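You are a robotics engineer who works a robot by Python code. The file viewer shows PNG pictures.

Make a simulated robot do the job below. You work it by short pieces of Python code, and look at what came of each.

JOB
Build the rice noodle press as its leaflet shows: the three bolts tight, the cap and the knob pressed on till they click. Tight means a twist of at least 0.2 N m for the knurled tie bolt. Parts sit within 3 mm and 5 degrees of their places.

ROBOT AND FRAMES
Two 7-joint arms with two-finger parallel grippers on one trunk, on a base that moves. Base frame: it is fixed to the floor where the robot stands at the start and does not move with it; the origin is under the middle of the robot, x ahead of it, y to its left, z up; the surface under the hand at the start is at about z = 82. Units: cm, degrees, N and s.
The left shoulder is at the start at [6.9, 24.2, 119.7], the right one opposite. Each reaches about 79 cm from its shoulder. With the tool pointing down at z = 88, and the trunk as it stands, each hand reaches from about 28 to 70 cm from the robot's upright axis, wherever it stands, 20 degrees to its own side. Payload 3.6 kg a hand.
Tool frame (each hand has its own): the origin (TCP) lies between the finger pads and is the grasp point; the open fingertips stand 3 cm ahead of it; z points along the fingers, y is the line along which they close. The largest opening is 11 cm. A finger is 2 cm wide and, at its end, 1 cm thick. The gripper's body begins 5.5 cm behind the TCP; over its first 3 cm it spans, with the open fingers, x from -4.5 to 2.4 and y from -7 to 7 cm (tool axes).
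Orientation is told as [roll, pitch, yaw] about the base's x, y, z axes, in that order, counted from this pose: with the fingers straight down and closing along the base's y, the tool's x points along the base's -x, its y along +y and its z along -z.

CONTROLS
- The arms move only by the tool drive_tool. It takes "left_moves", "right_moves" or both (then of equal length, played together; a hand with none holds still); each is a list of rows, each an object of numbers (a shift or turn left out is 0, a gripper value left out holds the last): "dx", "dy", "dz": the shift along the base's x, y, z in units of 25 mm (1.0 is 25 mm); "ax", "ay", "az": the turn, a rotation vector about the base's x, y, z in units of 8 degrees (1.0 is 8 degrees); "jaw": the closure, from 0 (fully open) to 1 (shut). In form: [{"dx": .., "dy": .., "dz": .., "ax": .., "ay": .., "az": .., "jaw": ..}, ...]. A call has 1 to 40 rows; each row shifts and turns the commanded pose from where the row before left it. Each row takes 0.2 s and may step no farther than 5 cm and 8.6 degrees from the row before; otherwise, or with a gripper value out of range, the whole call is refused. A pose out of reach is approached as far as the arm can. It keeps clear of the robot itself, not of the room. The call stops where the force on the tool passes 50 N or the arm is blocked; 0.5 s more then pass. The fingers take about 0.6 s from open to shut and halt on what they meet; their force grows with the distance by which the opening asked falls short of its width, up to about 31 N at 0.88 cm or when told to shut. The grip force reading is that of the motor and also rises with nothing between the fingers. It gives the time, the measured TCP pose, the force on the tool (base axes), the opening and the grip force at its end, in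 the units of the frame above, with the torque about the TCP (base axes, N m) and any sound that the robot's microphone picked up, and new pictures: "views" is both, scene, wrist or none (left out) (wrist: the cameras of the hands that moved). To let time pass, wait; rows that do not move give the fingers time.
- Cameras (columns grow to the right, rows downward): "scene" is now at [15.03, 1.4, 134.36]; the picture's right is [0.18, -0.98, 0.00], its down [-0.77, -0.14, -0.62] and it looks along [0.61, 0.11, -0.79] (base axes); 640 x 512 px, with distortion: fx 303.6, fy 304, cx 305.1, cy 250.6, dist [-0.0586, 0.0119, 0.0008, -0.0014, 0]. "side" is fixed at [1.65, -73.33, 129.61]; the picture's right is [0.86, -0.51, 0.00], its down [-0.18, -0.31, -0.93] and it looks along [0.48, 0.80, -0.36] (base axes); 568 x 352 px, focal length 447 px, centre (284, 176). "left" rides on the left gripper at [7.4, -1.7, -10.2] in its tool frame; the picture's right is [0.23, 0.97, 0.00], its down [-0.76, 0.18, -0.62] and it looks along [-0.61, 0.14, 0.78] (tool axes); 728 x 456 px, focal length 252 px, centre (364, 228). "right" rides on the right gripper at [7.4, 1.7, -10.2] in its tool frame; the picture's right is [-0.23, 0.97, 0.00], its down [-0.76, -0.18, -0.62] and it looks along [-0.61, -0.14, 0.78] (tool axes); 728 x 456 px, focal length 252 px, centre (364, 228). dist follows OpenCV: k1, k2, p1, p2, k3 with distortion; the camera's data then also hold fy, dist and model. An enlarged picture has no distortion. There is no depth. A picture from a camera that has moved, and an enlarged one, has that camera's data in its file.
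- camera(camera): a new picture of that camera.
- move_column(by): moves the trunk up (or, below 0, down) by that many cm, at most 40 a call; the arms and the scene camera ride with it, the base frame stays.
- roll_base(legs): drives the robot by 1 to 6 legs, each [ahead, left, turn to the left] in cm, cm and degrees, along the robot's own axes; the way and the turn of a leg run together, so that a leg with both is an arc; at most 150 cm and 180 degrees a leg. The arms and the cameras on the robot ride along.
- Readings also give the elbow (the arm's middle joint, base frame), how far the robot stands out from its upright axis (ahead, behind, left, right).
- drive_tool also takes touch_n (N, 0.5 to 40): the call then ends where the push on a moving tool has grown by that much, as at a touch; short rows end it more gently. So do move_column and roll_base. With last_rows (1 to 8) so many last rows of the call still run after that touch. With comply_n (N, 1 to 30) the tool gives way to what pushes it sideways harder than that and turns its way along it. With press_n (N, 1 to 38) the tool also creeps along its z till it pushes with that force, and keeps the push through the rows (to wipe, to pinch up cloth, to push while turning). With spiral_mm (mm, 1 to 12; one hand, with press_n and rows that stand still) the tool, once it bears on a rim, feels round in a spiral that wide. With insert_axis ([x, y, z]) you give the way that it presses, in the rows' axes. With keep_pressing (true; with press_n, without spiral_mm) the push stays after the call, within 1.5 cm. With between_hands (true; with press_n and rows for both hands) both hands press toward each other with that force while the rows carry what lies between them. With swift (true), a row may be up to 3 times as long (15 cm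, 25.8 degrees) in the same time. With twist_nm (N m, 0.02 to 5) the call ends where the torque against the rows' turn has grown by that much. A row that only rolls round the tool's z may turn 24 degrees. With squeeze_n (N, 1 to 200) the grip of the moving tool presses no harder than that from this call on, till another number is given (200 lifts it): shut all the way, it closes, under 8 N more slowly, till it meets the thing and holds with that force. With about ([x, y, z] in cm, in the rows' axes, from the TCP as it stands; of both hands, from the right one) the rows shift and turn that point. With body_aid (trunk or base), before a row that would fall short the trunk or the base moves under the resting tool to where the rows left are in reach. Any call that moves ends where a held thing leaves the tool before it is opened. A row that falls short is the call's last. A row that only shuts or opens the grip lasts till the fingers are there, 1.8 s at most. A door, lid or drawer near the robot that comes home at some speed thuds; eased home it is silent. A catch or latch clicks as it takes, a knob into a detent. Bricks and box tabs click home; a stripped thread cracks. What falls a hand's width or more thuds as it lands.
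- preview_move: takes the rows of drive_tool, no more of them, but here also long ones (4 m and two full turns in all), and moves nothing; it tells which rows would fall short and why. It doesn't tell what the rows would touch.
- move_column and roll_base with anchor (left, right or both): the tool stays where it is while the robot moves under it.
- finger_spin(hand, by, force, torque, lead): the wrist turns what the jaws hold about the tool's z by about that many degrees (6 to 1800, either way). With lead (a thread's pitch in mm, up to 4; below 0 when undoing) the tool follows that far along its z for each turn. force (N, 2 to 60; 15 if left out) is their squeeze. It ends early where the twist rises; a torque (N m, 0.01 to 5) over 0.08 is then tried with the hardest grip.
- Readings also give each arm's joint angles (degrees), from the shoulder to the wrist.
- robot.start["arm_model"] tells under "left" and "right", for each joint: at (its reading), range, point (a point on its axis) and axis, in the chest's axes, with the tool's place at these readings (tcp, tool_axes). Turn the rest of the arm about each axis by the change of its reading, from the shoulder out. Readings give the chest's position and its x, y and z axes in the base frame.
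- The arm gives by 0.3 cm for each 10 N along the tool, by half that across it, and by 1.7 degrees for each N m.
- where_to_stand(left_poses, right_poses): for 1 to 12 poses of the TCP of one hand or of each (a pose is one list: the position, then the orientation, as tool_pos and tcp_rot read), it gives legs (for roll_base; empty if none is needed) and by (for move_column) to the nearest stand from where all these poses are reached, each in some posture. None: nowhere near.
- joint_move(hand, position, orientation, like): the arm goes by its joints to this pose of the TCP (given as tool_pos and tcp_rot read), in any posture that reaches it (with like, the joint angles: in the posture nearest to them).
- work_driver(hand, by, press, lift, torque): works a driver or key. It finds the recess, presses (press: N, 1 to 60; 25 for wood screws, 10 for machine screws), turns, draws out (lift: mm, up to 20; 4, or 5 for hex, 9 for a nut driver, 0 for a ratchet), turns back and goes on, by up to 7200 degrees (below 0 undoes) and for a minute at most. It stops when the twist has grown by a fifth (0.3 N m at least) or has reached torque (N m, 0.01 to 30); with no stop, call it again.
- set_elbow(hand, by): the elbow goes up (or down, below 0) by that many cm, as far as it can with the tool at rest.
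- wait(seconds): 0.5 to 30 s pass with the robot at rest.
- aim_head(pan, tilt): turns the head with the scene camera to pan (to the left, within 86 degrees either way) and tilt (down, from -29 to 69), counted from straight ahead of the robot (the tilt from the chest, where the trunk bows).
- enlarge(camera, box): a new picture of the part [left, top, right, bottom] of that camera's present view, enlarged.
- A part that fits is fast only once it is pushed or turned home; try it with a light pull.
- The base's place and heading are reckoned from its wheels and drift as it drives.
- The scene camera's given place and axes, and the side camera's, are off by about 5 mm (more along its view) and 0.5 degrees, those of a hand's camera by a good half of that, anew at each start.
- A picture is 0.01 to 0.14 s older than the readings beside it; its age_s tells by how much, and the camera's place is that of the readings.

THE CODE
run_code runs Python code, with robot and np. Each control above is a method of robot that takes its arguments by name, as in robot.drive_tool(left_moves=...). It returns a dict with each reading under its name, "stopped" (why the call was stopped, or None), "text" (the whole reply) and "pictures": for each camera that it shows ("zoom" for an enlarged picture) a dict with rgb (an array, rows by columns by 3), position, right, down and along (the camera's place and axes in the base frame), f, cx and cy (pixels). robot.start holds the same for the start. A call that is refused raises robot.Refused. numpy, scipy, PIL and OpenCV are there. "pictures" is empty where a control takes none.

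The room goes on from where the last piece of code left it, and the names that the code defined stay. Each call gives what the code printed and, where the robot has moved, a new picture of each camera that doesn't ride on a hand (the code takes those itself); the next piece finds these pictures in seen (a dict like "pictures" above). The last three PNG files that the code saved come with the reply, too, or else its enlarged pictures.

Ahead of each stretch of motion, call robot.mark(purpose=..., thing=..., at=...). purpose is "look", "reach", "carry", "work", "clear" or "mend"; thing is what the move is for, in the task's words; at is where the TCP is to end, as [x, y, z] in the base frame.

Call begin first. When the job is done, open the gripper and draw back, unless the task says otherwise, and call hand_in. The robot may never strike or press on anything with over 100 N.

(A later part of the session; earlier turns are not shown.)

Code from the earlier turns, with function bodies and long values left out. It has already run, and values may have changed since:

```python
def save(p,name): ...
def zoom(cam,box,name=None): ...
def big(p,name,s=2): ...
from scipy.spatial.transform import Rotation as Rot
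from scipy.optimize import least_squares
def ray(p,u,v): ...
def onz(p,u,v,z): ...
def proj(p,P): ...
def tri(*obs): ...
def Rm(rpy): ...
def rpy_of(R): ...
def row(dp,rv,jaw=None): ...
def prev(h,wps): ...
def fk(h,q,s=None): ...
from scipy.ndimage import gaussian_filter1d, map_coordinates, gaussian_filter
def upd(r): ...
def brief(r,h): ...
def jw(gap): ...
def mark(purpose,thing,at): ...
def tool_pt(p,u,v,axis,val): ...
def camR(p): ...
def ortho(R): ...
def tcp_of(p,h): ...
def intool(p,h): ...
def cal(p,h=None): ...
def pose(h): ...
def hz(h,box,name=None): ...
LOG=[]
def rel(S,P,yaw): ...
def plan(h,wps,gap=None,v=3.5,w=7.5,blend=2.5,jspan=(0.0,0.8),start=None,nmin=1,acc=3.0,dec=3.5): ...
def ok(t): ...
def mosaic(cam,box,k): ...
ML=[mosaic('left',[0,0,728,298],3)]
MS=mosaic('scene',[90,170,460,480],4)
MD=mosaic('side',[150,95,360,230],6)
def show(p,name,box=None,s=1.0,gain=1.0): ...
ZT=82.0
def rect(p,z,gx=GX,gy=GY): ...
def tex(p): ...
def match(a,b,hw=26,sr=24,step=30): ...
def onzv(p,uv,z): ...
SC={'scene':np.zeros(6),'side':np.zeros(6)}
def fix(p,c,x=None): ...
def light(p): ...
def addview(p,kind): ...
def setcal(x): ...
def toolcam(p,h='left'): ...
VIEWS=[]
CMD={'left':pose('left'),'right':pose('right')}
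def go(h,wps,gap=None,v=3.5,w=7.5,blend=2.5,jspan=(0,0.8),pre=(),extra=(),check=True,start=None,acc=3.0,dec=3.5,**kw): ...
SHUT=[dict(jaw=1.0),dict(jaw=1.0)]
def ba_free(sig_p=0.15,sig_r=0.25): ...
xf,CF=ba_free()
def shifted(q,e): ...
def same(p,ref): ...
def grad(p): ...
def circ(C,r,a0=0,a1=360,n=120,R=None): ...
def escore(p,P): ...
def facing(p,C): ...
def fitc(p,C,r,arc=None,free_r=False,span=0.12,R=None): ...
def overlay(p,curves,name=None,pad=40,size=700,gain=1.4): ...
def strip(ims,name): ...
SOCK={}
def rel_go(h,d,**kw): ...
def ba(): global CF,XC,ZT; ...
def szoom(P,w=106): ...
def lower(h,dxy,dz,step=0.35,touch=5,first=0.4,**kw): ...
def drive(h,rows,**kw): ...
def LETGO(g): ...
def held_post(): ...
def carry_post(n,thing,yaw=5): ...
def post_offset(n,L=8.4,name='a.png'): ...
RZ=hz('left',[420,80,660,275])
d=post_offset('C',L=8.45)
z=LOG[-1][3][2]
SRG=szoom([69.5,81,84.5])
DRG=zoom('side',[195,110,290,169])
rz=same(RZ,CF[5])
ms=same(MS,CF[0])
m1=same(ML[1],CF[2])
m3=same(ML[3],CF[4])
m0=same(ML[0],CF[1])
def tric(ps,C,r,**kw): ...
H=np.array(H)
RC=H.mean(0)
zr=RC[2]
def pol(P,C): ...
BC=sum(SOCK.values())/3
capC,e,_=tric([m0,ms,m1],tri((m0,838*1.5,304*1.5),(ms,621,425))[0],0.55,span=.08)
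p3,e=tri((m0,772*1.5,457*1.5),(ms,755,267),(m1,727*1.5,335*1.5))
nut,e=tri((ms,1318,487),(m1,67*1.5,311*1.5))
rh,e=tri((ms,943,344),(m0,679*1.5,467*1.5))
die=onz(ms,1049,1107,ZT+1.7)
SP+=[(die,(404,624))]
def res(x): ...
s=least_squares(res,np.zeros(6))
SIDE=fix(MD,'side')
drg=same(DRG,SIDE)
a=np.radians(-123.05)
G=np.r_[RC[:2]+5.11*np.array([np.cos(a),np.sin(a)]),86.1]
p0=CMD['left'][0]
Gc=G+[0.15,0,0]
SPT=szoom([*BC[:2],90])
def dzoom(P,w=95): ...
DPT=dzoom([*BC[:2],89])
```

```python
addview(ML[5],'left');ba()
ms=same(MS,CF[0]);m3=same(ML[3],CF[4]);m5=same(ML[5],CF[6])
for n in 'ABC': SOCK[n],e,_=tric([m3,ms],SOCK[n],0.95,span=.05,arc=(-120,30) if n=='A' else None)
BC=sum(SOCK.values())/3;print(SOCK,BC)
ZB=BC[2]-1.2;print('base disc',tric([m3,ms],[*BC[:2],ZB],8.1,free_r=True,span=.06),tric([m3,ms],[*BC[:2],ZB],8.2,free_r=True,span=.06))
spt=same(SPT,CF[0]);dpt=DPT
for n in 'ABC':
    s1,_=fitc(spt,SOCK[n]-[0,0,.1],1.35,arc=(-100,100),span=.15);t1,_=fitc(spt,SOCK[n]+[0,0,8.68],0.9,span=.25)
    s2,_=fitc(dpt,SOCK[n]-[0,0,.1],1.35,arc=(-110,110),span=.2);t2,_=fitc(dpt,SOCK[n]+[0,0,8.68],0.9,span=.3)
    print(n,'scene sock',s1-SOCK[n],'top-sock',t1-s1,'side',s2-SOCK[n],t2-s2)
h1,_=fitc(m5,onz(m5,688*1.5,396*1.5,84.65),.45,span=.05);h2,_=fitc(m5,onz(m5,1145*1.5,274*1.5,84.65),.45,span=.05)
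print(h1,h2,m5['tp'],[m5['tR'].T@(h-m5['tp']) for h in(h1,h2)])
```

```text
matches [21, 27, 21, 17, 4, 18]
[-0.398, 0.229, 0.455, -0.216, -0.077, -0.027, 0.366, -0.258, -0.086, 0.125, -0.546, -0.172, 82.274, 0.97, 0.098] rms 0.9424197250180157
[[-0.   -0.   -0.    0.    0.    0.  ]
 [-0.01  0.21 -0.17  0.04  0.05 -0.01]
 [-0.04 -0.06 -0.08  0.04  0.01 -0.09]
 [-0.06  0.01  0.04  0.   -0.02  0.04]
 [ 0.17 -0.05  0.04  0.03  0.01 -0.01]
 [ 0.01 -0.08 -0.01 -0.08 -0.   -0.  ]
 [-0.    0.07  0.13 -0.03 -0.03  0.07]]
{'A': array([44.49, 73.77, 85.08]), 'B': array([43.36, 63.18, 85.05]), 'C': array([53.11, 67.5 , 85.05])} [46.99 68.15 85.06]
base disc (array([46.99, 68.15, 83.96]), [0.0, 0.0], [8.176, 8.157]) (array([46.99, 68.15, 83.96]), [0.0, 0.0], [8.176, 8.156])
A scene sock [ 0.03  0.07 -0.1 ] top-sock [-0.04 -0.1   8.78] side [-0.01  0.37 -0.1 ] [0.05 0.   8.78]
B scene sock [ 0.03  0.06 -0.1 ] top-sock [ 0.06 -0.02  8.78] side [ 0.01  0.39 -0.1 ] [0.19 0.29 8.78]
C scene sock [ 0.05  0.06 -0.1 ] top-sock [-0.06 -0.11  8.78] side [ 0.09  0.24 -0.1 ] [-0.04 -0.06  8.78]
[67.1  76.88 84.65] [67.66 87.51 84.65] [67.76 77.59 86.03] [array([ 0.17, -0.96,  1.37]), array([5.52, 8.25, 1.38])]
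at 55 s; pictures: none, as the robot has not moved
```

```python
mark('carry','ring plate',[44,64,96.2])
r=drive('left',SHUT+[dict(dz=0.06),dict(dz=0.12),dict(dz=0.16),dict(dz=0.16),dict(dz=0.1)])
g=hz('left',[290,30,640,250]);big(g,'a.png');big(dzoom(RC),'b.png')
```

```text
time_s: 57.6 | left_tool_pos: [67.63, 77.59, 87.25] | left_tcp_rot: [-0.2, -0.1, -33.2] | left_force: [0.6, 0.0, -3.9] | left_wrist_torque: [-0.22, 0.12, 0.02] | left_finger_gap: 5.2 | left_grasp_force: 31.0 | left_joint angles: [40.0, 60.7, -13.3, 50.6, 93.1, -110.1, -11.1] | left_elbow: [40.23, 68.59, 107.9] | left joints allow a turn about the tool's z of: [160.0, -180.0]
  tcp [67.66 77.48 87.38] [ -0.27  -0.05 -33.21] err [-0.17 -0.31 -0.22] [-0.25  0.1  -0.16]
at 58 s; pictures: scene, side, a.png, b.png
```

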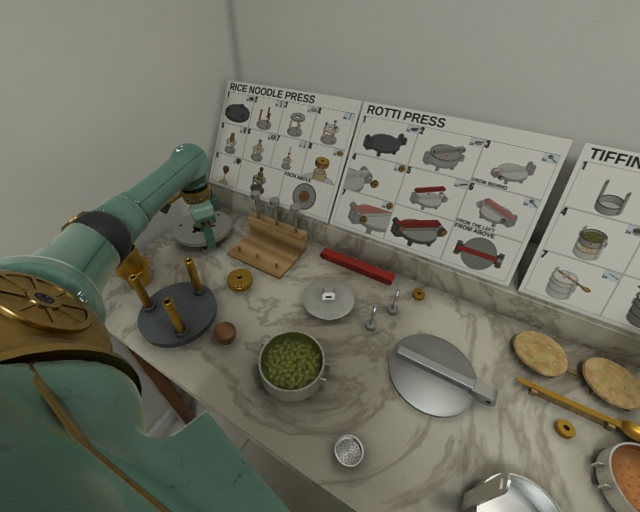

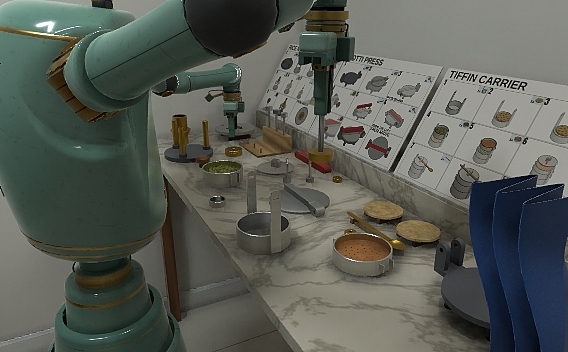

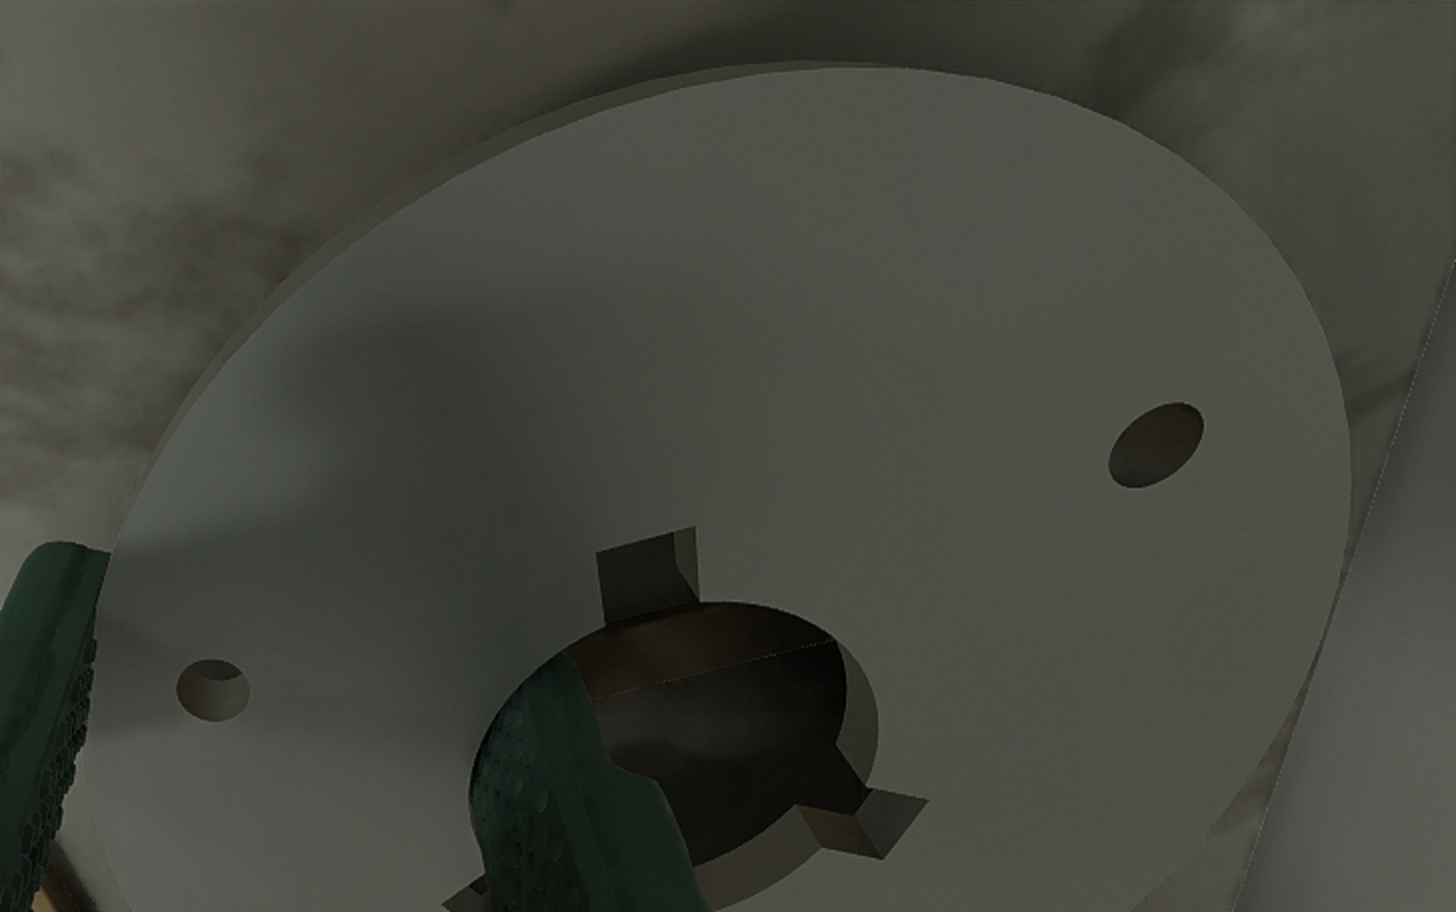

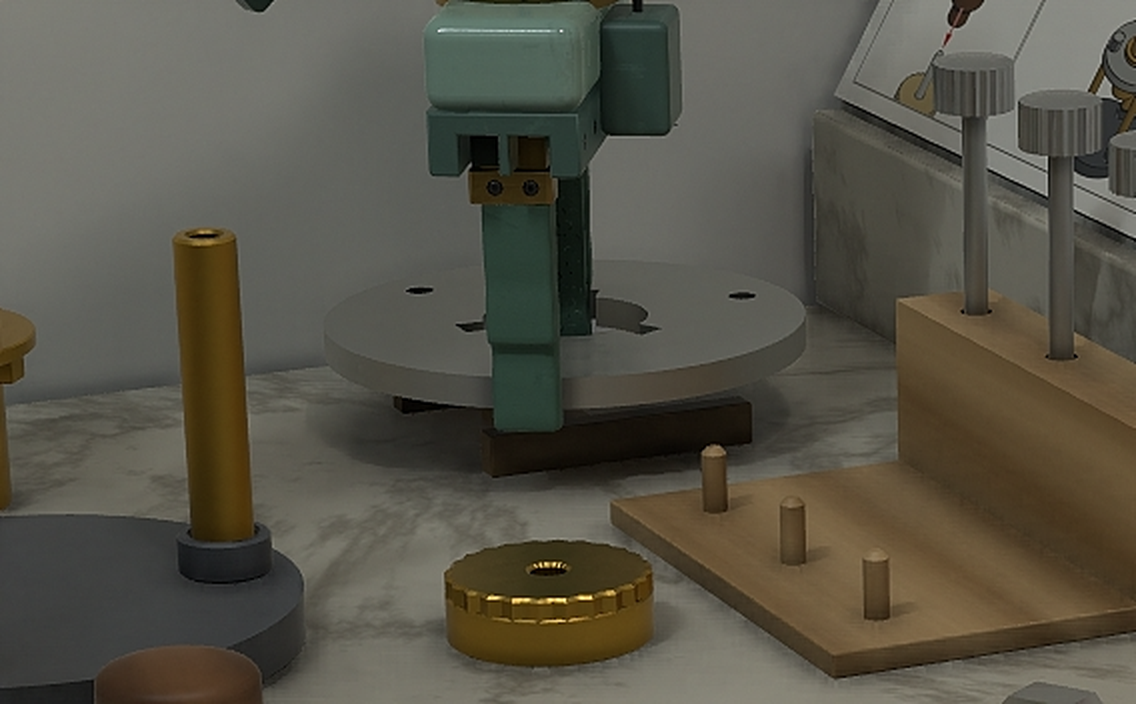

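```python
def Rz(a): return Rot.from_euler('z',a,degrees=True).as_matrix()
def seg(a,b,n=14): return np.linspace(a,b,n)
HOLES=[Rz(a)@[6.16,0,0] for a in(0,120,240)]
def ring_curves():
    c=[circ(h,.45,0,357,60) for h in HOLES]+[circ([0,0,0],7.75,0,359,240)]
    for a in(60,180,300):
        c+=[circ([0,0,0],2.65,a+15,a+105,30)]+[seg(Rz(a)@[2.7,s,0],Rz(a)@[3.5,s,0]) for s in(-.55,.55)]+[seg(Rz(a)@[3.57,-.48,0],Rz(a)@[3.57,.48,0])]
    return c
RING=ring_curves()
def edges(p,P,sr):
    uv=proj(p,P);t=np.gradient(uv,axis=0);t/=np.linalg.norm(t,axis=1)[:,None];n=np.stack([t[:,1],-t[:,0]],1)
    k=np.arange(-sr,sr+.01,.25);X=uv[:,None]+k[None,:,None]*n[:,None];gx,gy=grad(p);s=0
    for c in range(3): s=s+(map_coordinates(gx[...,c],[X[...,1],X[...,0]],order=1)*n[:,:1]+map_coordinates(gy[...,c],[X[...,1],X[...,0]],order=1)*n[:,1:])**2
    s=gaussian_filter1d(np.sqrt(s),2,axis=1);j=s.argmax(1);ok=(s.max(1)>0.9)&(j>0)&(j<len(k)-1)
    return ok,X[np.arange(len(j)),j],n
def fitmodel(ps,curves,C,R,free=(1,1,1,1,1,1),srs=(6,3,2),prior=(0.5,2.0)):
    x=np.zeros(6);fr=np.array(free,float)
    def W(x,P): return C+x[:3]*fr[:3]+P@(Rot.from_rotvec(x[3:]*fr[3:],degrees=True).as_matrix()@R).T
    for sr in srs:
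        D=[]
        for p in ps:
            for c in (curves(p) if callable(curves) else curves):
                ok,e,n=edges(p,W(x,c),sr);D.append((p,c[ok],e[ok],n[ok]))
        f=lambda x:np.concatenate([((proj(p,W(x,c))-e)*n).sum(1) for p,c,e,n in D if len(c)]+[x[:3]/prior[0],x[3:]/prior[1]])
        s=least_squares(f,x,loss='cauchy',f_scale=max(0.5,sr/4));x=s.x
    print('  fit n',len(s.fun),'med',round(float(np.median(abs(s.fun))),2))
    return C+x[:3]*fr[:3],Rot.from_rotvec(x[3:]*fr[3:],degrees=True).as_matrix()@R
def eul(R): return Rot.from_matrix(R).as_euler('xyz',degrees=True)
def world(curves,C,R): return [C+c@R.T for c in curves]
z0=g['tp'][2]-1.38;h1=onz(g,213/2,690/2,z0);h2=onz(g,1156/2,445/2,z0)
yaw=np.degrees(np.arctan2(*(h2-h1)[1::-1]))-90;R=Rz(yaw);C=h1-R@HOLES[2]
C,R=fitmodel([g],RING,C,R);print(C,eul(R))
RT=(g['tR'].T@(C-g['tp']),g['tR'].T@R);print(RT[0])
overlay(g,world(RING,C,R),'c.png',size=1000)
TC=np.array([46.99,68.12,94.96]);TR=Rz(-6.05)
tR_=TR@RT[1].T;tp_=TC-tR_@RT[0];print(tp_,rpy_of(tR_))
assert np.abs(rpy_of(tR_)[:2]).max()<2
p0=CMD['left'][0]
r=go('left',[([p0[0]-.5,p0[1]-.5,100],None),(tp_+[1.5,0.9,3.8],tR_),(tp_+[0,0,0.7],tR_)],v=2.5,acc=3,dec=5,blend=3)
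ML.append(mosaic('left',[0,0,728,298],3));show(ML[-1],'b.png',s=2/3)
SRG=szoom([*BC[:2],90],140);big(SRG,'a.png')
```

```text
fit n 424 med 0.04
[70.28 81.75 85.89] [-0.42  0.25 -3.67]
[0.15 5.01 1.46]
[44.19 63.95 96.4 ] [  0.22  -0.06 -35.6 ]
time_s: 62.3 | left_tool_pos: [43.96, 63.7, 97.11] | left_tcp_rot: [0.3, -0.2, -35.7] | left_force: [0.7, 0.6, -3.6] | left_wrist_torque: [-0.18, 0.13, -0.03] | left_finger_gap: 5.19 | left_grasp_force: 30.7 | left_joint angles: [32.1, 127.0, -59.4, 135.6, 110.8, -54.5, 10.0] | left_elbow: [24.15, 71.97, 135.76] | left joints allow a turn about the tool's z of: [190.0, -200.0]
  tcp [44.02 63.59 97.06] [  0.24   0.03 -35.7 ] err [-0.16 -0.36 -0.04] [ 0.06  0.06 -0.1 ]
at 62 s; pictures: scene, side, c.png, b.png, a.png
```

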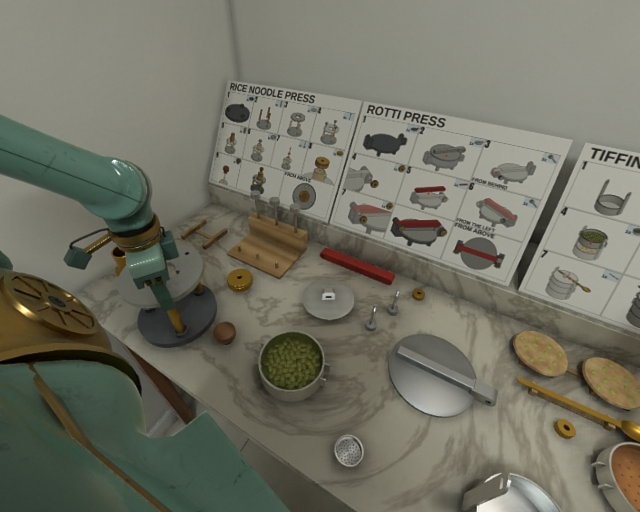

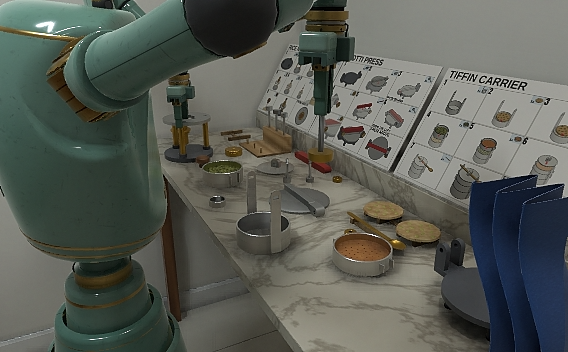

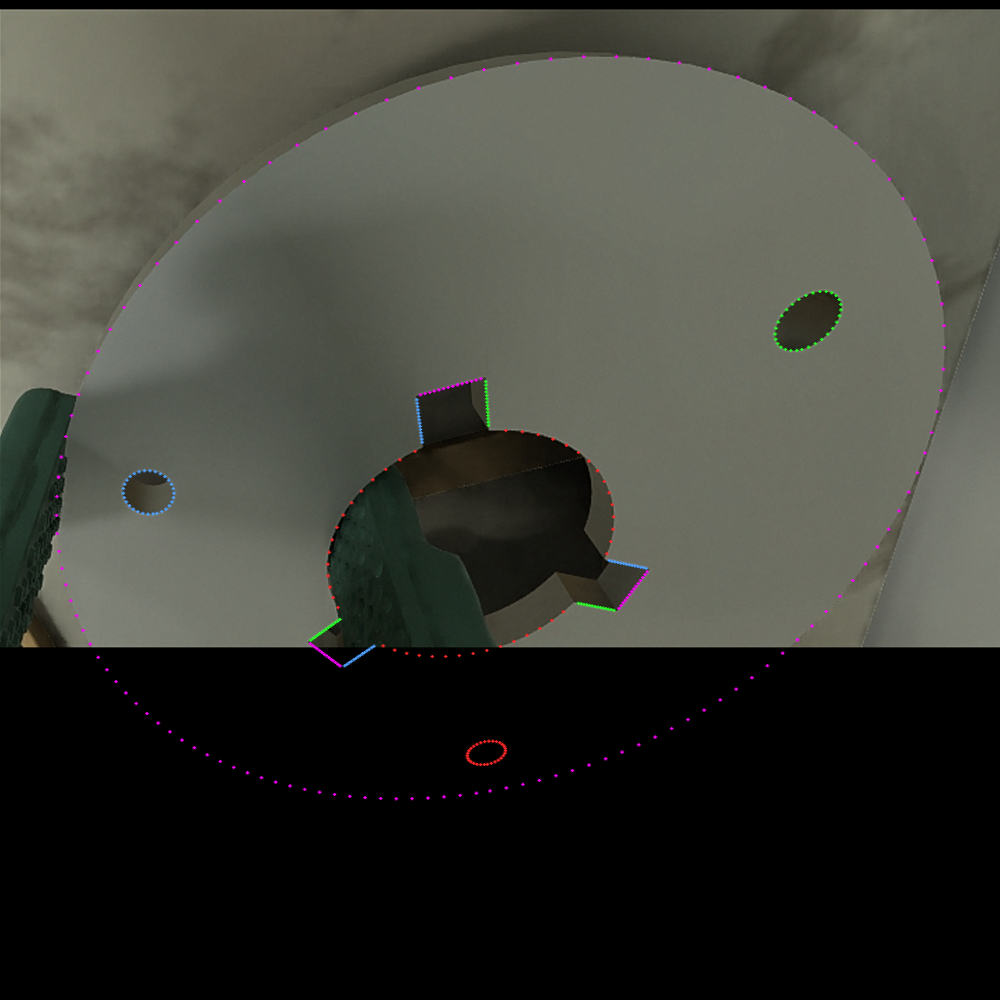

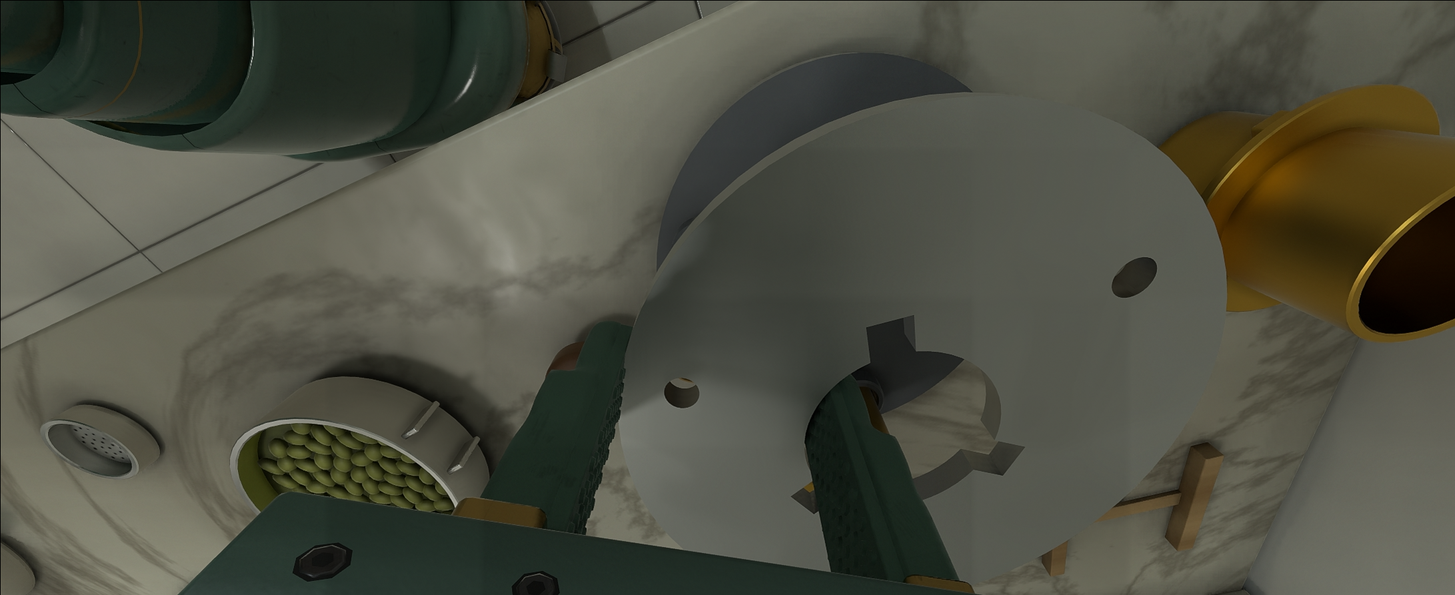

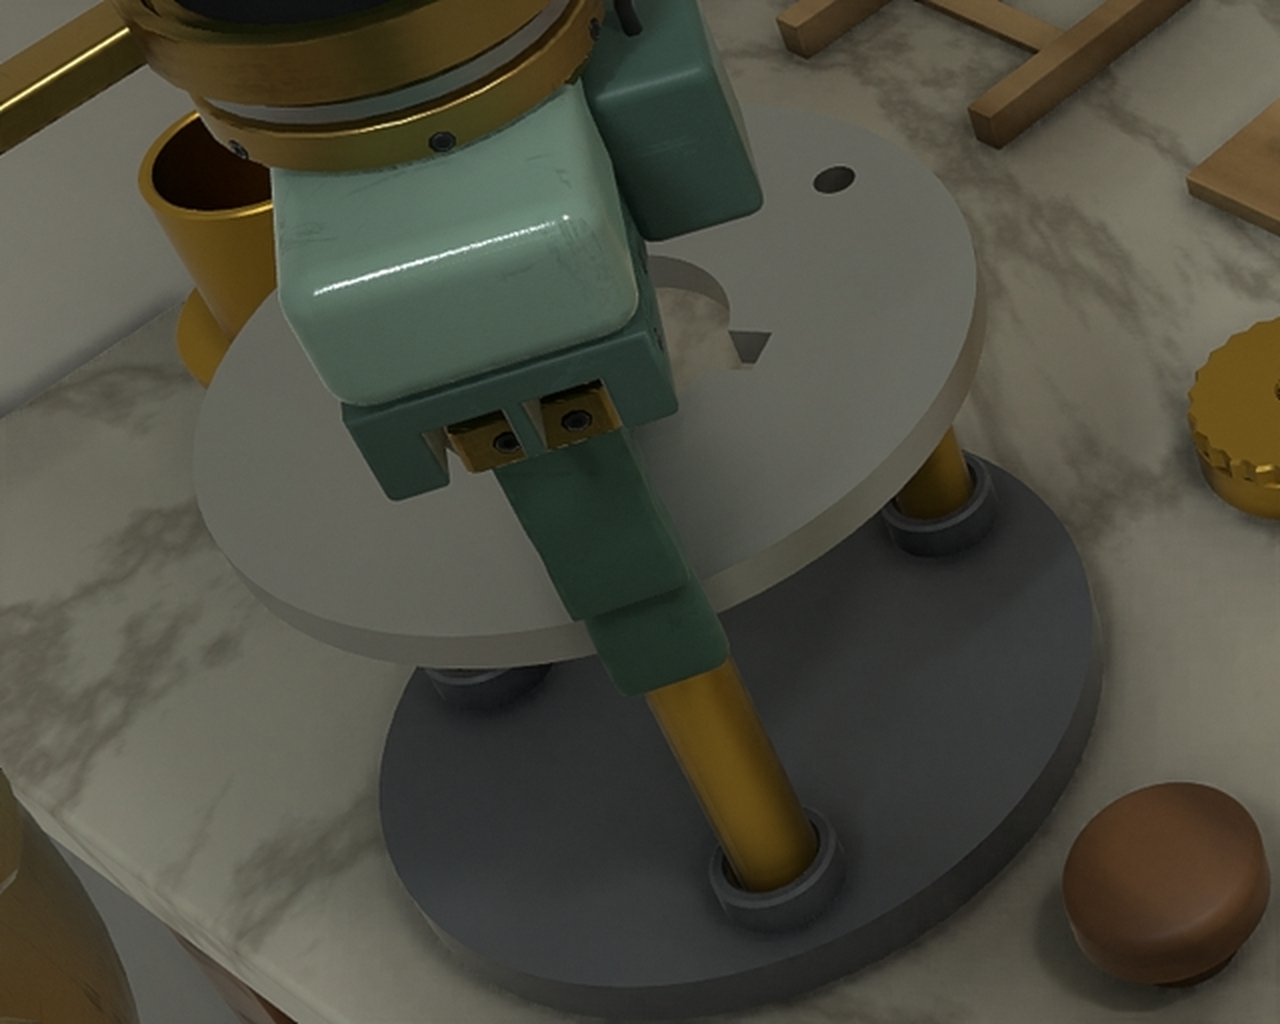

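```python
addview(ML[6],'left');ba()
ms=same(MS,CF[0]);m3=same(ML[3],CF[4]);m6=same(ML[6],CF[7])
BASEC=[circ([0,0,0],8.17,0,359,240)]+[circ(h+[0,0,1.0],1.35,0,357,60) for h in HOLES]
BP,BR=fitmodel([ms,m3],BASEC,np.array([46.99,68.15,83.96]),Rz(-6),srs=(3,2));print('base',BP,eul(BR))
def onbase(p,free=(1,1,0,0,0,0),srs=(5,3,2)):
    C,_=fitmodel([p],BASEC,BP,BR,free=free,srs=srs);print('  shift',BP-C);return shifted(p,np.r_[BP-C,0,0,0])
srg=onbase(same(SRG,CF[0]));drg=onbase(dzoom([*BC[:2],89]),free=(1,0,1,0,0,0));onbase(m6,srs=(3,2))
C0=m6['tp']+m6['tR']@RT[0];R0_=m6['tR']@RT[1]
C1,R1_=fitmodel([m6],RING,C0,R0_);print('hand',C1,eul(R1_),C1-C0)
C2,R2_=fitmodel([srg],RING,C1,R1_,free=(1,1,0,0,0,1),srs=(4,2));print('scene',C2,eul(R2_))
C3,R3_=fitmodel([drg],RING,C1,R1_,free=(1,0,1,0,0,1),srs=(4,2));print('side',C3,eul(R3_))
strip([overlay(srg,world(RING,C1,R1_)+world(BASEC,BP,BR),size=900),overlay(drg,world(RING,C1,R1_)+world(BASEC,BP,BR),size=900)],'a.png')
```

```text
matches [42, 22, 6, 0, 8, 11, 4]
[-0.393, 0.225, 0.452, -0.221, -0.09, -0.044, 0.419, -0.22, -0.155, 0.128, -0.565, -0.183, 82.238, 0.97, 0.1] rms 0.9178979164613442
[[-0.    0.    0.   -0.   -0.    0.  ]
 [-0.04  0.17 -0.17  0.05  0.06 -0.01]
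 [-0.05 -0.09 -0.09  0.04  0.02 -0.09]
 [-0.07 -0.02  0.02  0.   -0.01  0.04]
 [ 0.12 -0.08  0.03  0.02  0.02 -0.01]
 [-0.01 -0.09 -0.03 -0.09  0.02 -0.  ]
 [-0.02  0.06  0.11 -0.03 -0.02  0.07]
 [ 0.16  0.12  0.07 -0.03 -0.07  0.01]]
  fit n 667 med 0.26
base [46.98 68.15 83.91] [-0.13  0.22 -6.17]
  fit n 254 med 0.26
  shift [ 0.01 -0.01  0.  ]
  fit n 316 med 0.33
  shift [ 0.08  0.   -0.08]
  fit n 137 med 0.24
  shift [-0.01  0.02  0.  ]
  fit n 433 med 0.23
hand [47.04 67.86 95.68] [-0.18 -0.08 -6.5 ] [ 0.04 -0.01 -0.01]
  fit n 344 med 0.19
scene [47.06 67.86 95.68] [-0.18 -0.08 -6.53]
  fit n 390 med 0.28
side [47.1  67.86 95.68] [-0.18 -0.08 -6.96]
at 62 s; pictures: a.png
```

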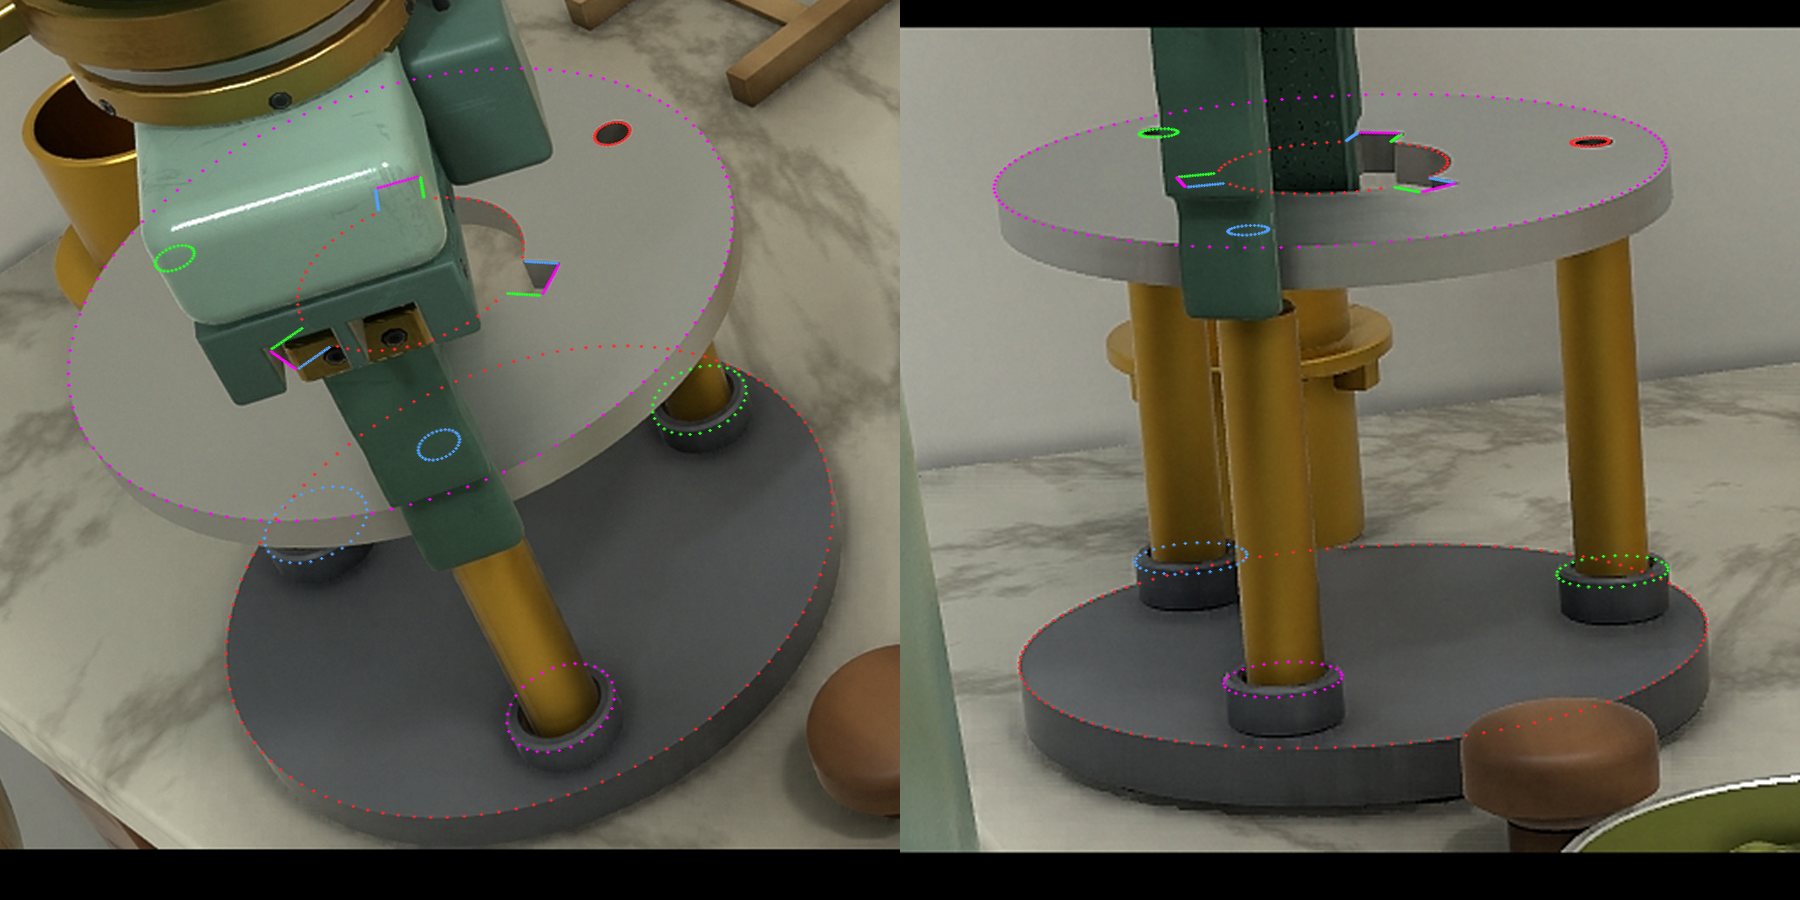

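```python
def nudge(h,C,d,rv,**kw):
    Q=Rot.from_rotvec(rv,degrees=True).as_matrix();p,R=CMD[h]
    return go(h,[(C+Q@(p-C)+np.array(d),Q@R)],**kw)
def locate(p):
    """fix a left-hand picture against the mapped table pattern"""
    t=tex(p);t['z']=ZT;A=[];B=[]
    for (k,_,v),c in zip(VIEWS,CF):
        m=match(v,t)
        if len(m): A.append(onzv(c,m[:,:2],ZT));B.append(m[:,2:])
    A=np.vstack(A);B=np.vstack(B)
    s=least_squares(lambda e:np.r_[(onzv(shifted(p,e),B,ZT)-A)[:,:2].ravel()/.025,e/([.11]*3+[.06]*3)],np.zeros(6),loss='soft_l1');print('  locate',len(A),s.x)
    return shifted(p,s.x)
def ring_now(name='a.png'):
    m=locate(mosaic('left',[0,0,728,298],3));s=onbase(szoom([*BC[:2],90],140))
    C1,R1_=fitmodel([m],RING,m['tp']+m['tR']@RT[0],m['tR']@RT[1]);print('hand',C1,eul(R1_))
    C2,R2_=fitmodel([s],RING,C1,R1_,free=(1,1,0,0,0,1),srs=(4,2));print('scene',C2,eul(R2_));show(m,name,s=2/3)
    return C1,R1_,m
nudge('left',C1,[-0.07,0.27,-0.5],[0.1,0.08,0.4],v=0.5,acc=1,dec=2)
C1,R1_,m=ring_now()
```

```text
time_s: 63.3 | left_tool_pos: [43.87, 64.22, 96.31] | left_tcp_rot: [0.6, 0.0, -35.2] | left_force: [0.0, 1.2, -4.3] | left_wrist_torque: [-0.2, 0.18, -0.01] | left_finger_gap: 5.19 | left_grasp_force: 31.4 | left_joint angles: [31.7, 126.4, -60.5, 135.1, 108.8, -53.4, 10.6] | left_elbow: [24.2, 72.23, 135.14] | left joints allow a turn about the tool's z of: [190.0, -210.0]
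  tcp [44.08 64.14 96.5 ] [  0.59   0.07 -35.12] err [-0.06 -0.06 -0.1 ] [ 0.28 -0.19  0.08]
  locate 194 [ 0.05 -0.03  0.01 -0.01  0.07 -0.05]
  fit n 242 med 0.25
  shift [ 0.01 -0.01  0.  ]
  fit n 448 med 0.24
hand [46.95 68.3  95.08] [ 0.18 -0.06 -5.97]
  fit n 356 med 0.23
scene [46.94 68.27 95.08] [ 0.18 -0.06 -5.88]
at 63 s; pictures: scene, side, a.png
```

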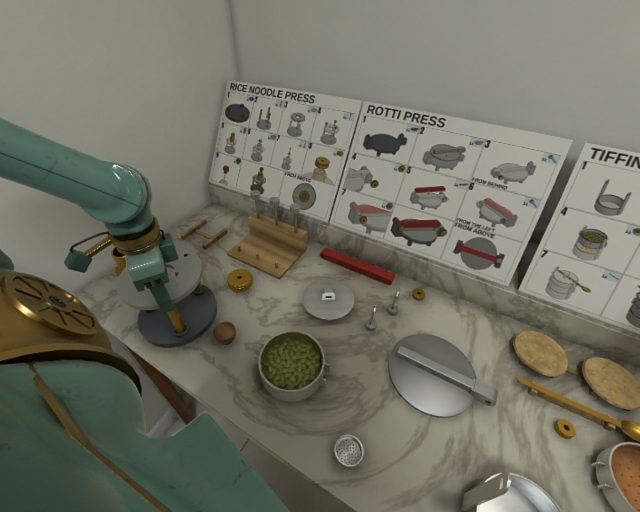

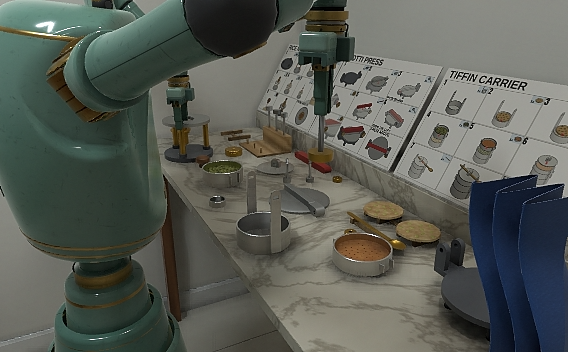

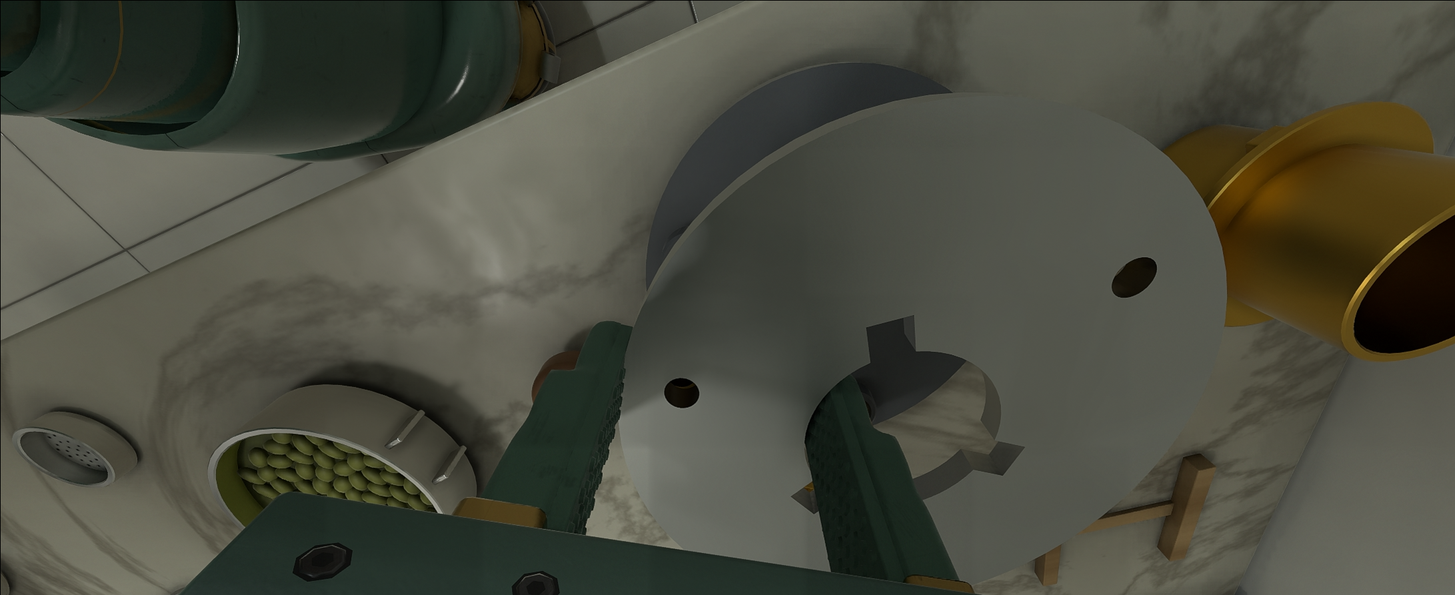

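```python
drive('left',[row([0.02,-0.09,-0.02],[0,0,0])])
C1,R1_,m=ring_now()
```

```text
time_s: 63.6 | left_tool_pos: [43.9, 64.06, 96.33] | left_tcp_rot: [0.7, -0.1, -35.1] | left_force: [-0.5, -1.1, -4.9] | left_wrist_torque: [-0.2, 0.13, 0.03] | left_finger_gap: 5.19 | left_grasp_force: 31.1 | left_joint angles: [31.6, 126.3, -60.3, 135.3, 108.6, -53.5, 11.2] | left_elbow: [24.61, 72.45, 135.44] | left joints allow a turn about the tool's z of: [190.0, -210.0]
  tcp [44.   63.93 96.55] [  0.61  -0.   -35.18] err [-0.17 -0.18 -0.03] [ 0.25 -0.25  0.01]
  locate 198 [ 0.13  0.04 -0.06  0.04  0.04  0.06]
  fit n 238 med 0.25
  shift [ 0.01 -0.    0.  ]
  fit n 450 med 0.22
hand [46.94 68.16 95.06] [ 0.21 -0.16 -5.92]
  fit n 350 med 0.24
scene [46.96 68.16 95.06] [ 0.21 -0.16 -5.9 ]
at 64 s; pictures: scene, side, a.png
```

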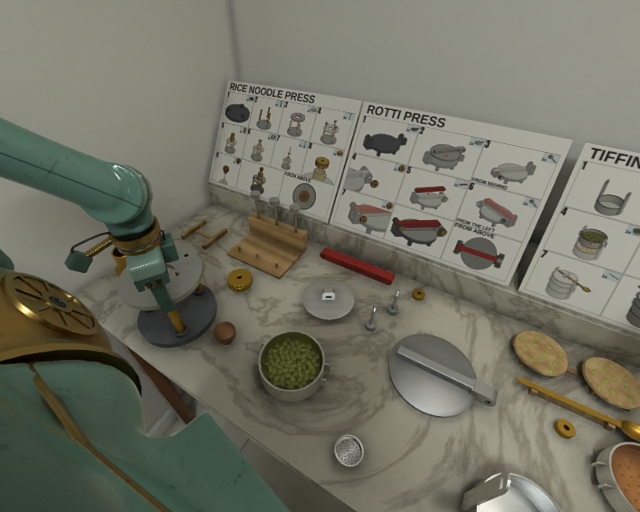

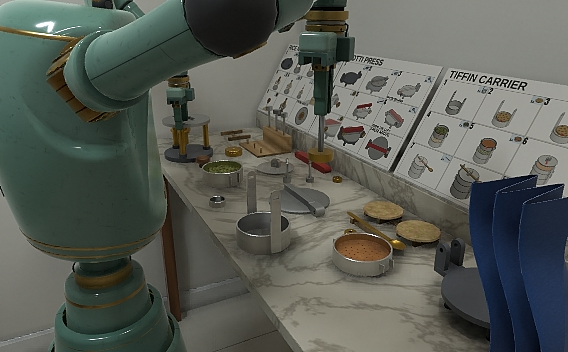

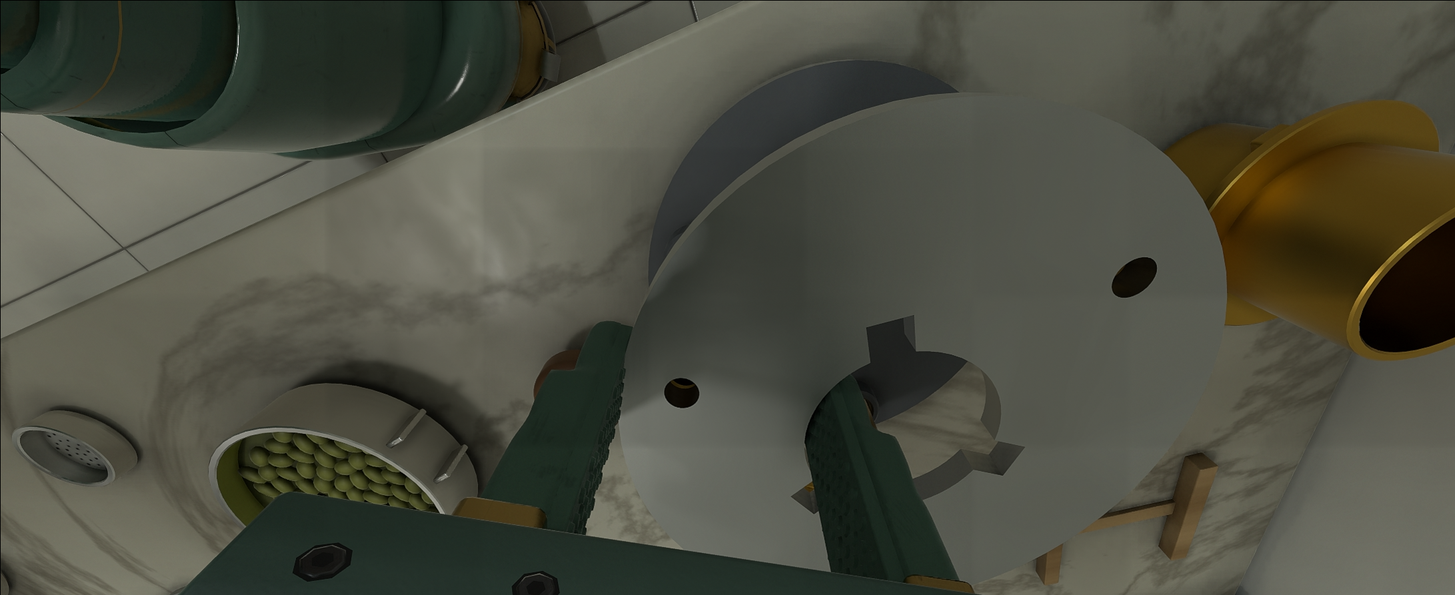

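```python
drive('left',[row([0.01,-0.02,-0.06],[0,0,0])]+[row([0,0,-0.05],[0,0,0])]*8,touch_n=3.5)
C1,R1_,m=ring_now()
SBO=szoom([78,62,93]);big(SBO,'b.png')
DBO=dzoom([78,62,92]);big(DBO,'c.png')
```

```text
time_s: 65.9 | left_tool_pos: [43.84, 63.93, 96.15] | left_tcp_rot: [0.7, 0.0, -35.2] | left_force: [0.3, -0.4, -4.8] | left_wrist_torque: [-0.17, 0.14, 0.0] | left_finger_gap: 5.19 | left_grasp_force: 30.7 | left_joint angles: [31.4, 126.1, -60.4, 135.3, 108.2, -53.3, 11.3] | left_elbow: [24.64, 72.54, 134.97] | left joints allow a turn about the tool's z of: [190.0, -210.0] | stopped in row 9 (left hand): the force on the tool changed by as much as was asked; the commanded pose now lies on the row's line, as far along as the tool got
  tcp [44.05 63.93 96.22] [  0.6    0.05 -35.15] err [-0.12 -0.16  0.  ] [ 0.27 -0.21  0.05]
  locate 201 [ 0.06  0.01  0.1  -0.01  0.02 -0.01]
  fit n 234 med 0.26
  shift [ 0.01 -0.01  0.  ]
  fit n 450 med 0.24
hand [46.93 68.12 94.9 ] [ 0.17 -0.12 -5.96]
  fit n 364 med 0.21
scene [46.95 68.11 94.9 ] [ 0.17 -0.12 -5.96]
at 66 s; pictures: scene, side, a.png, b.png, c.png
```

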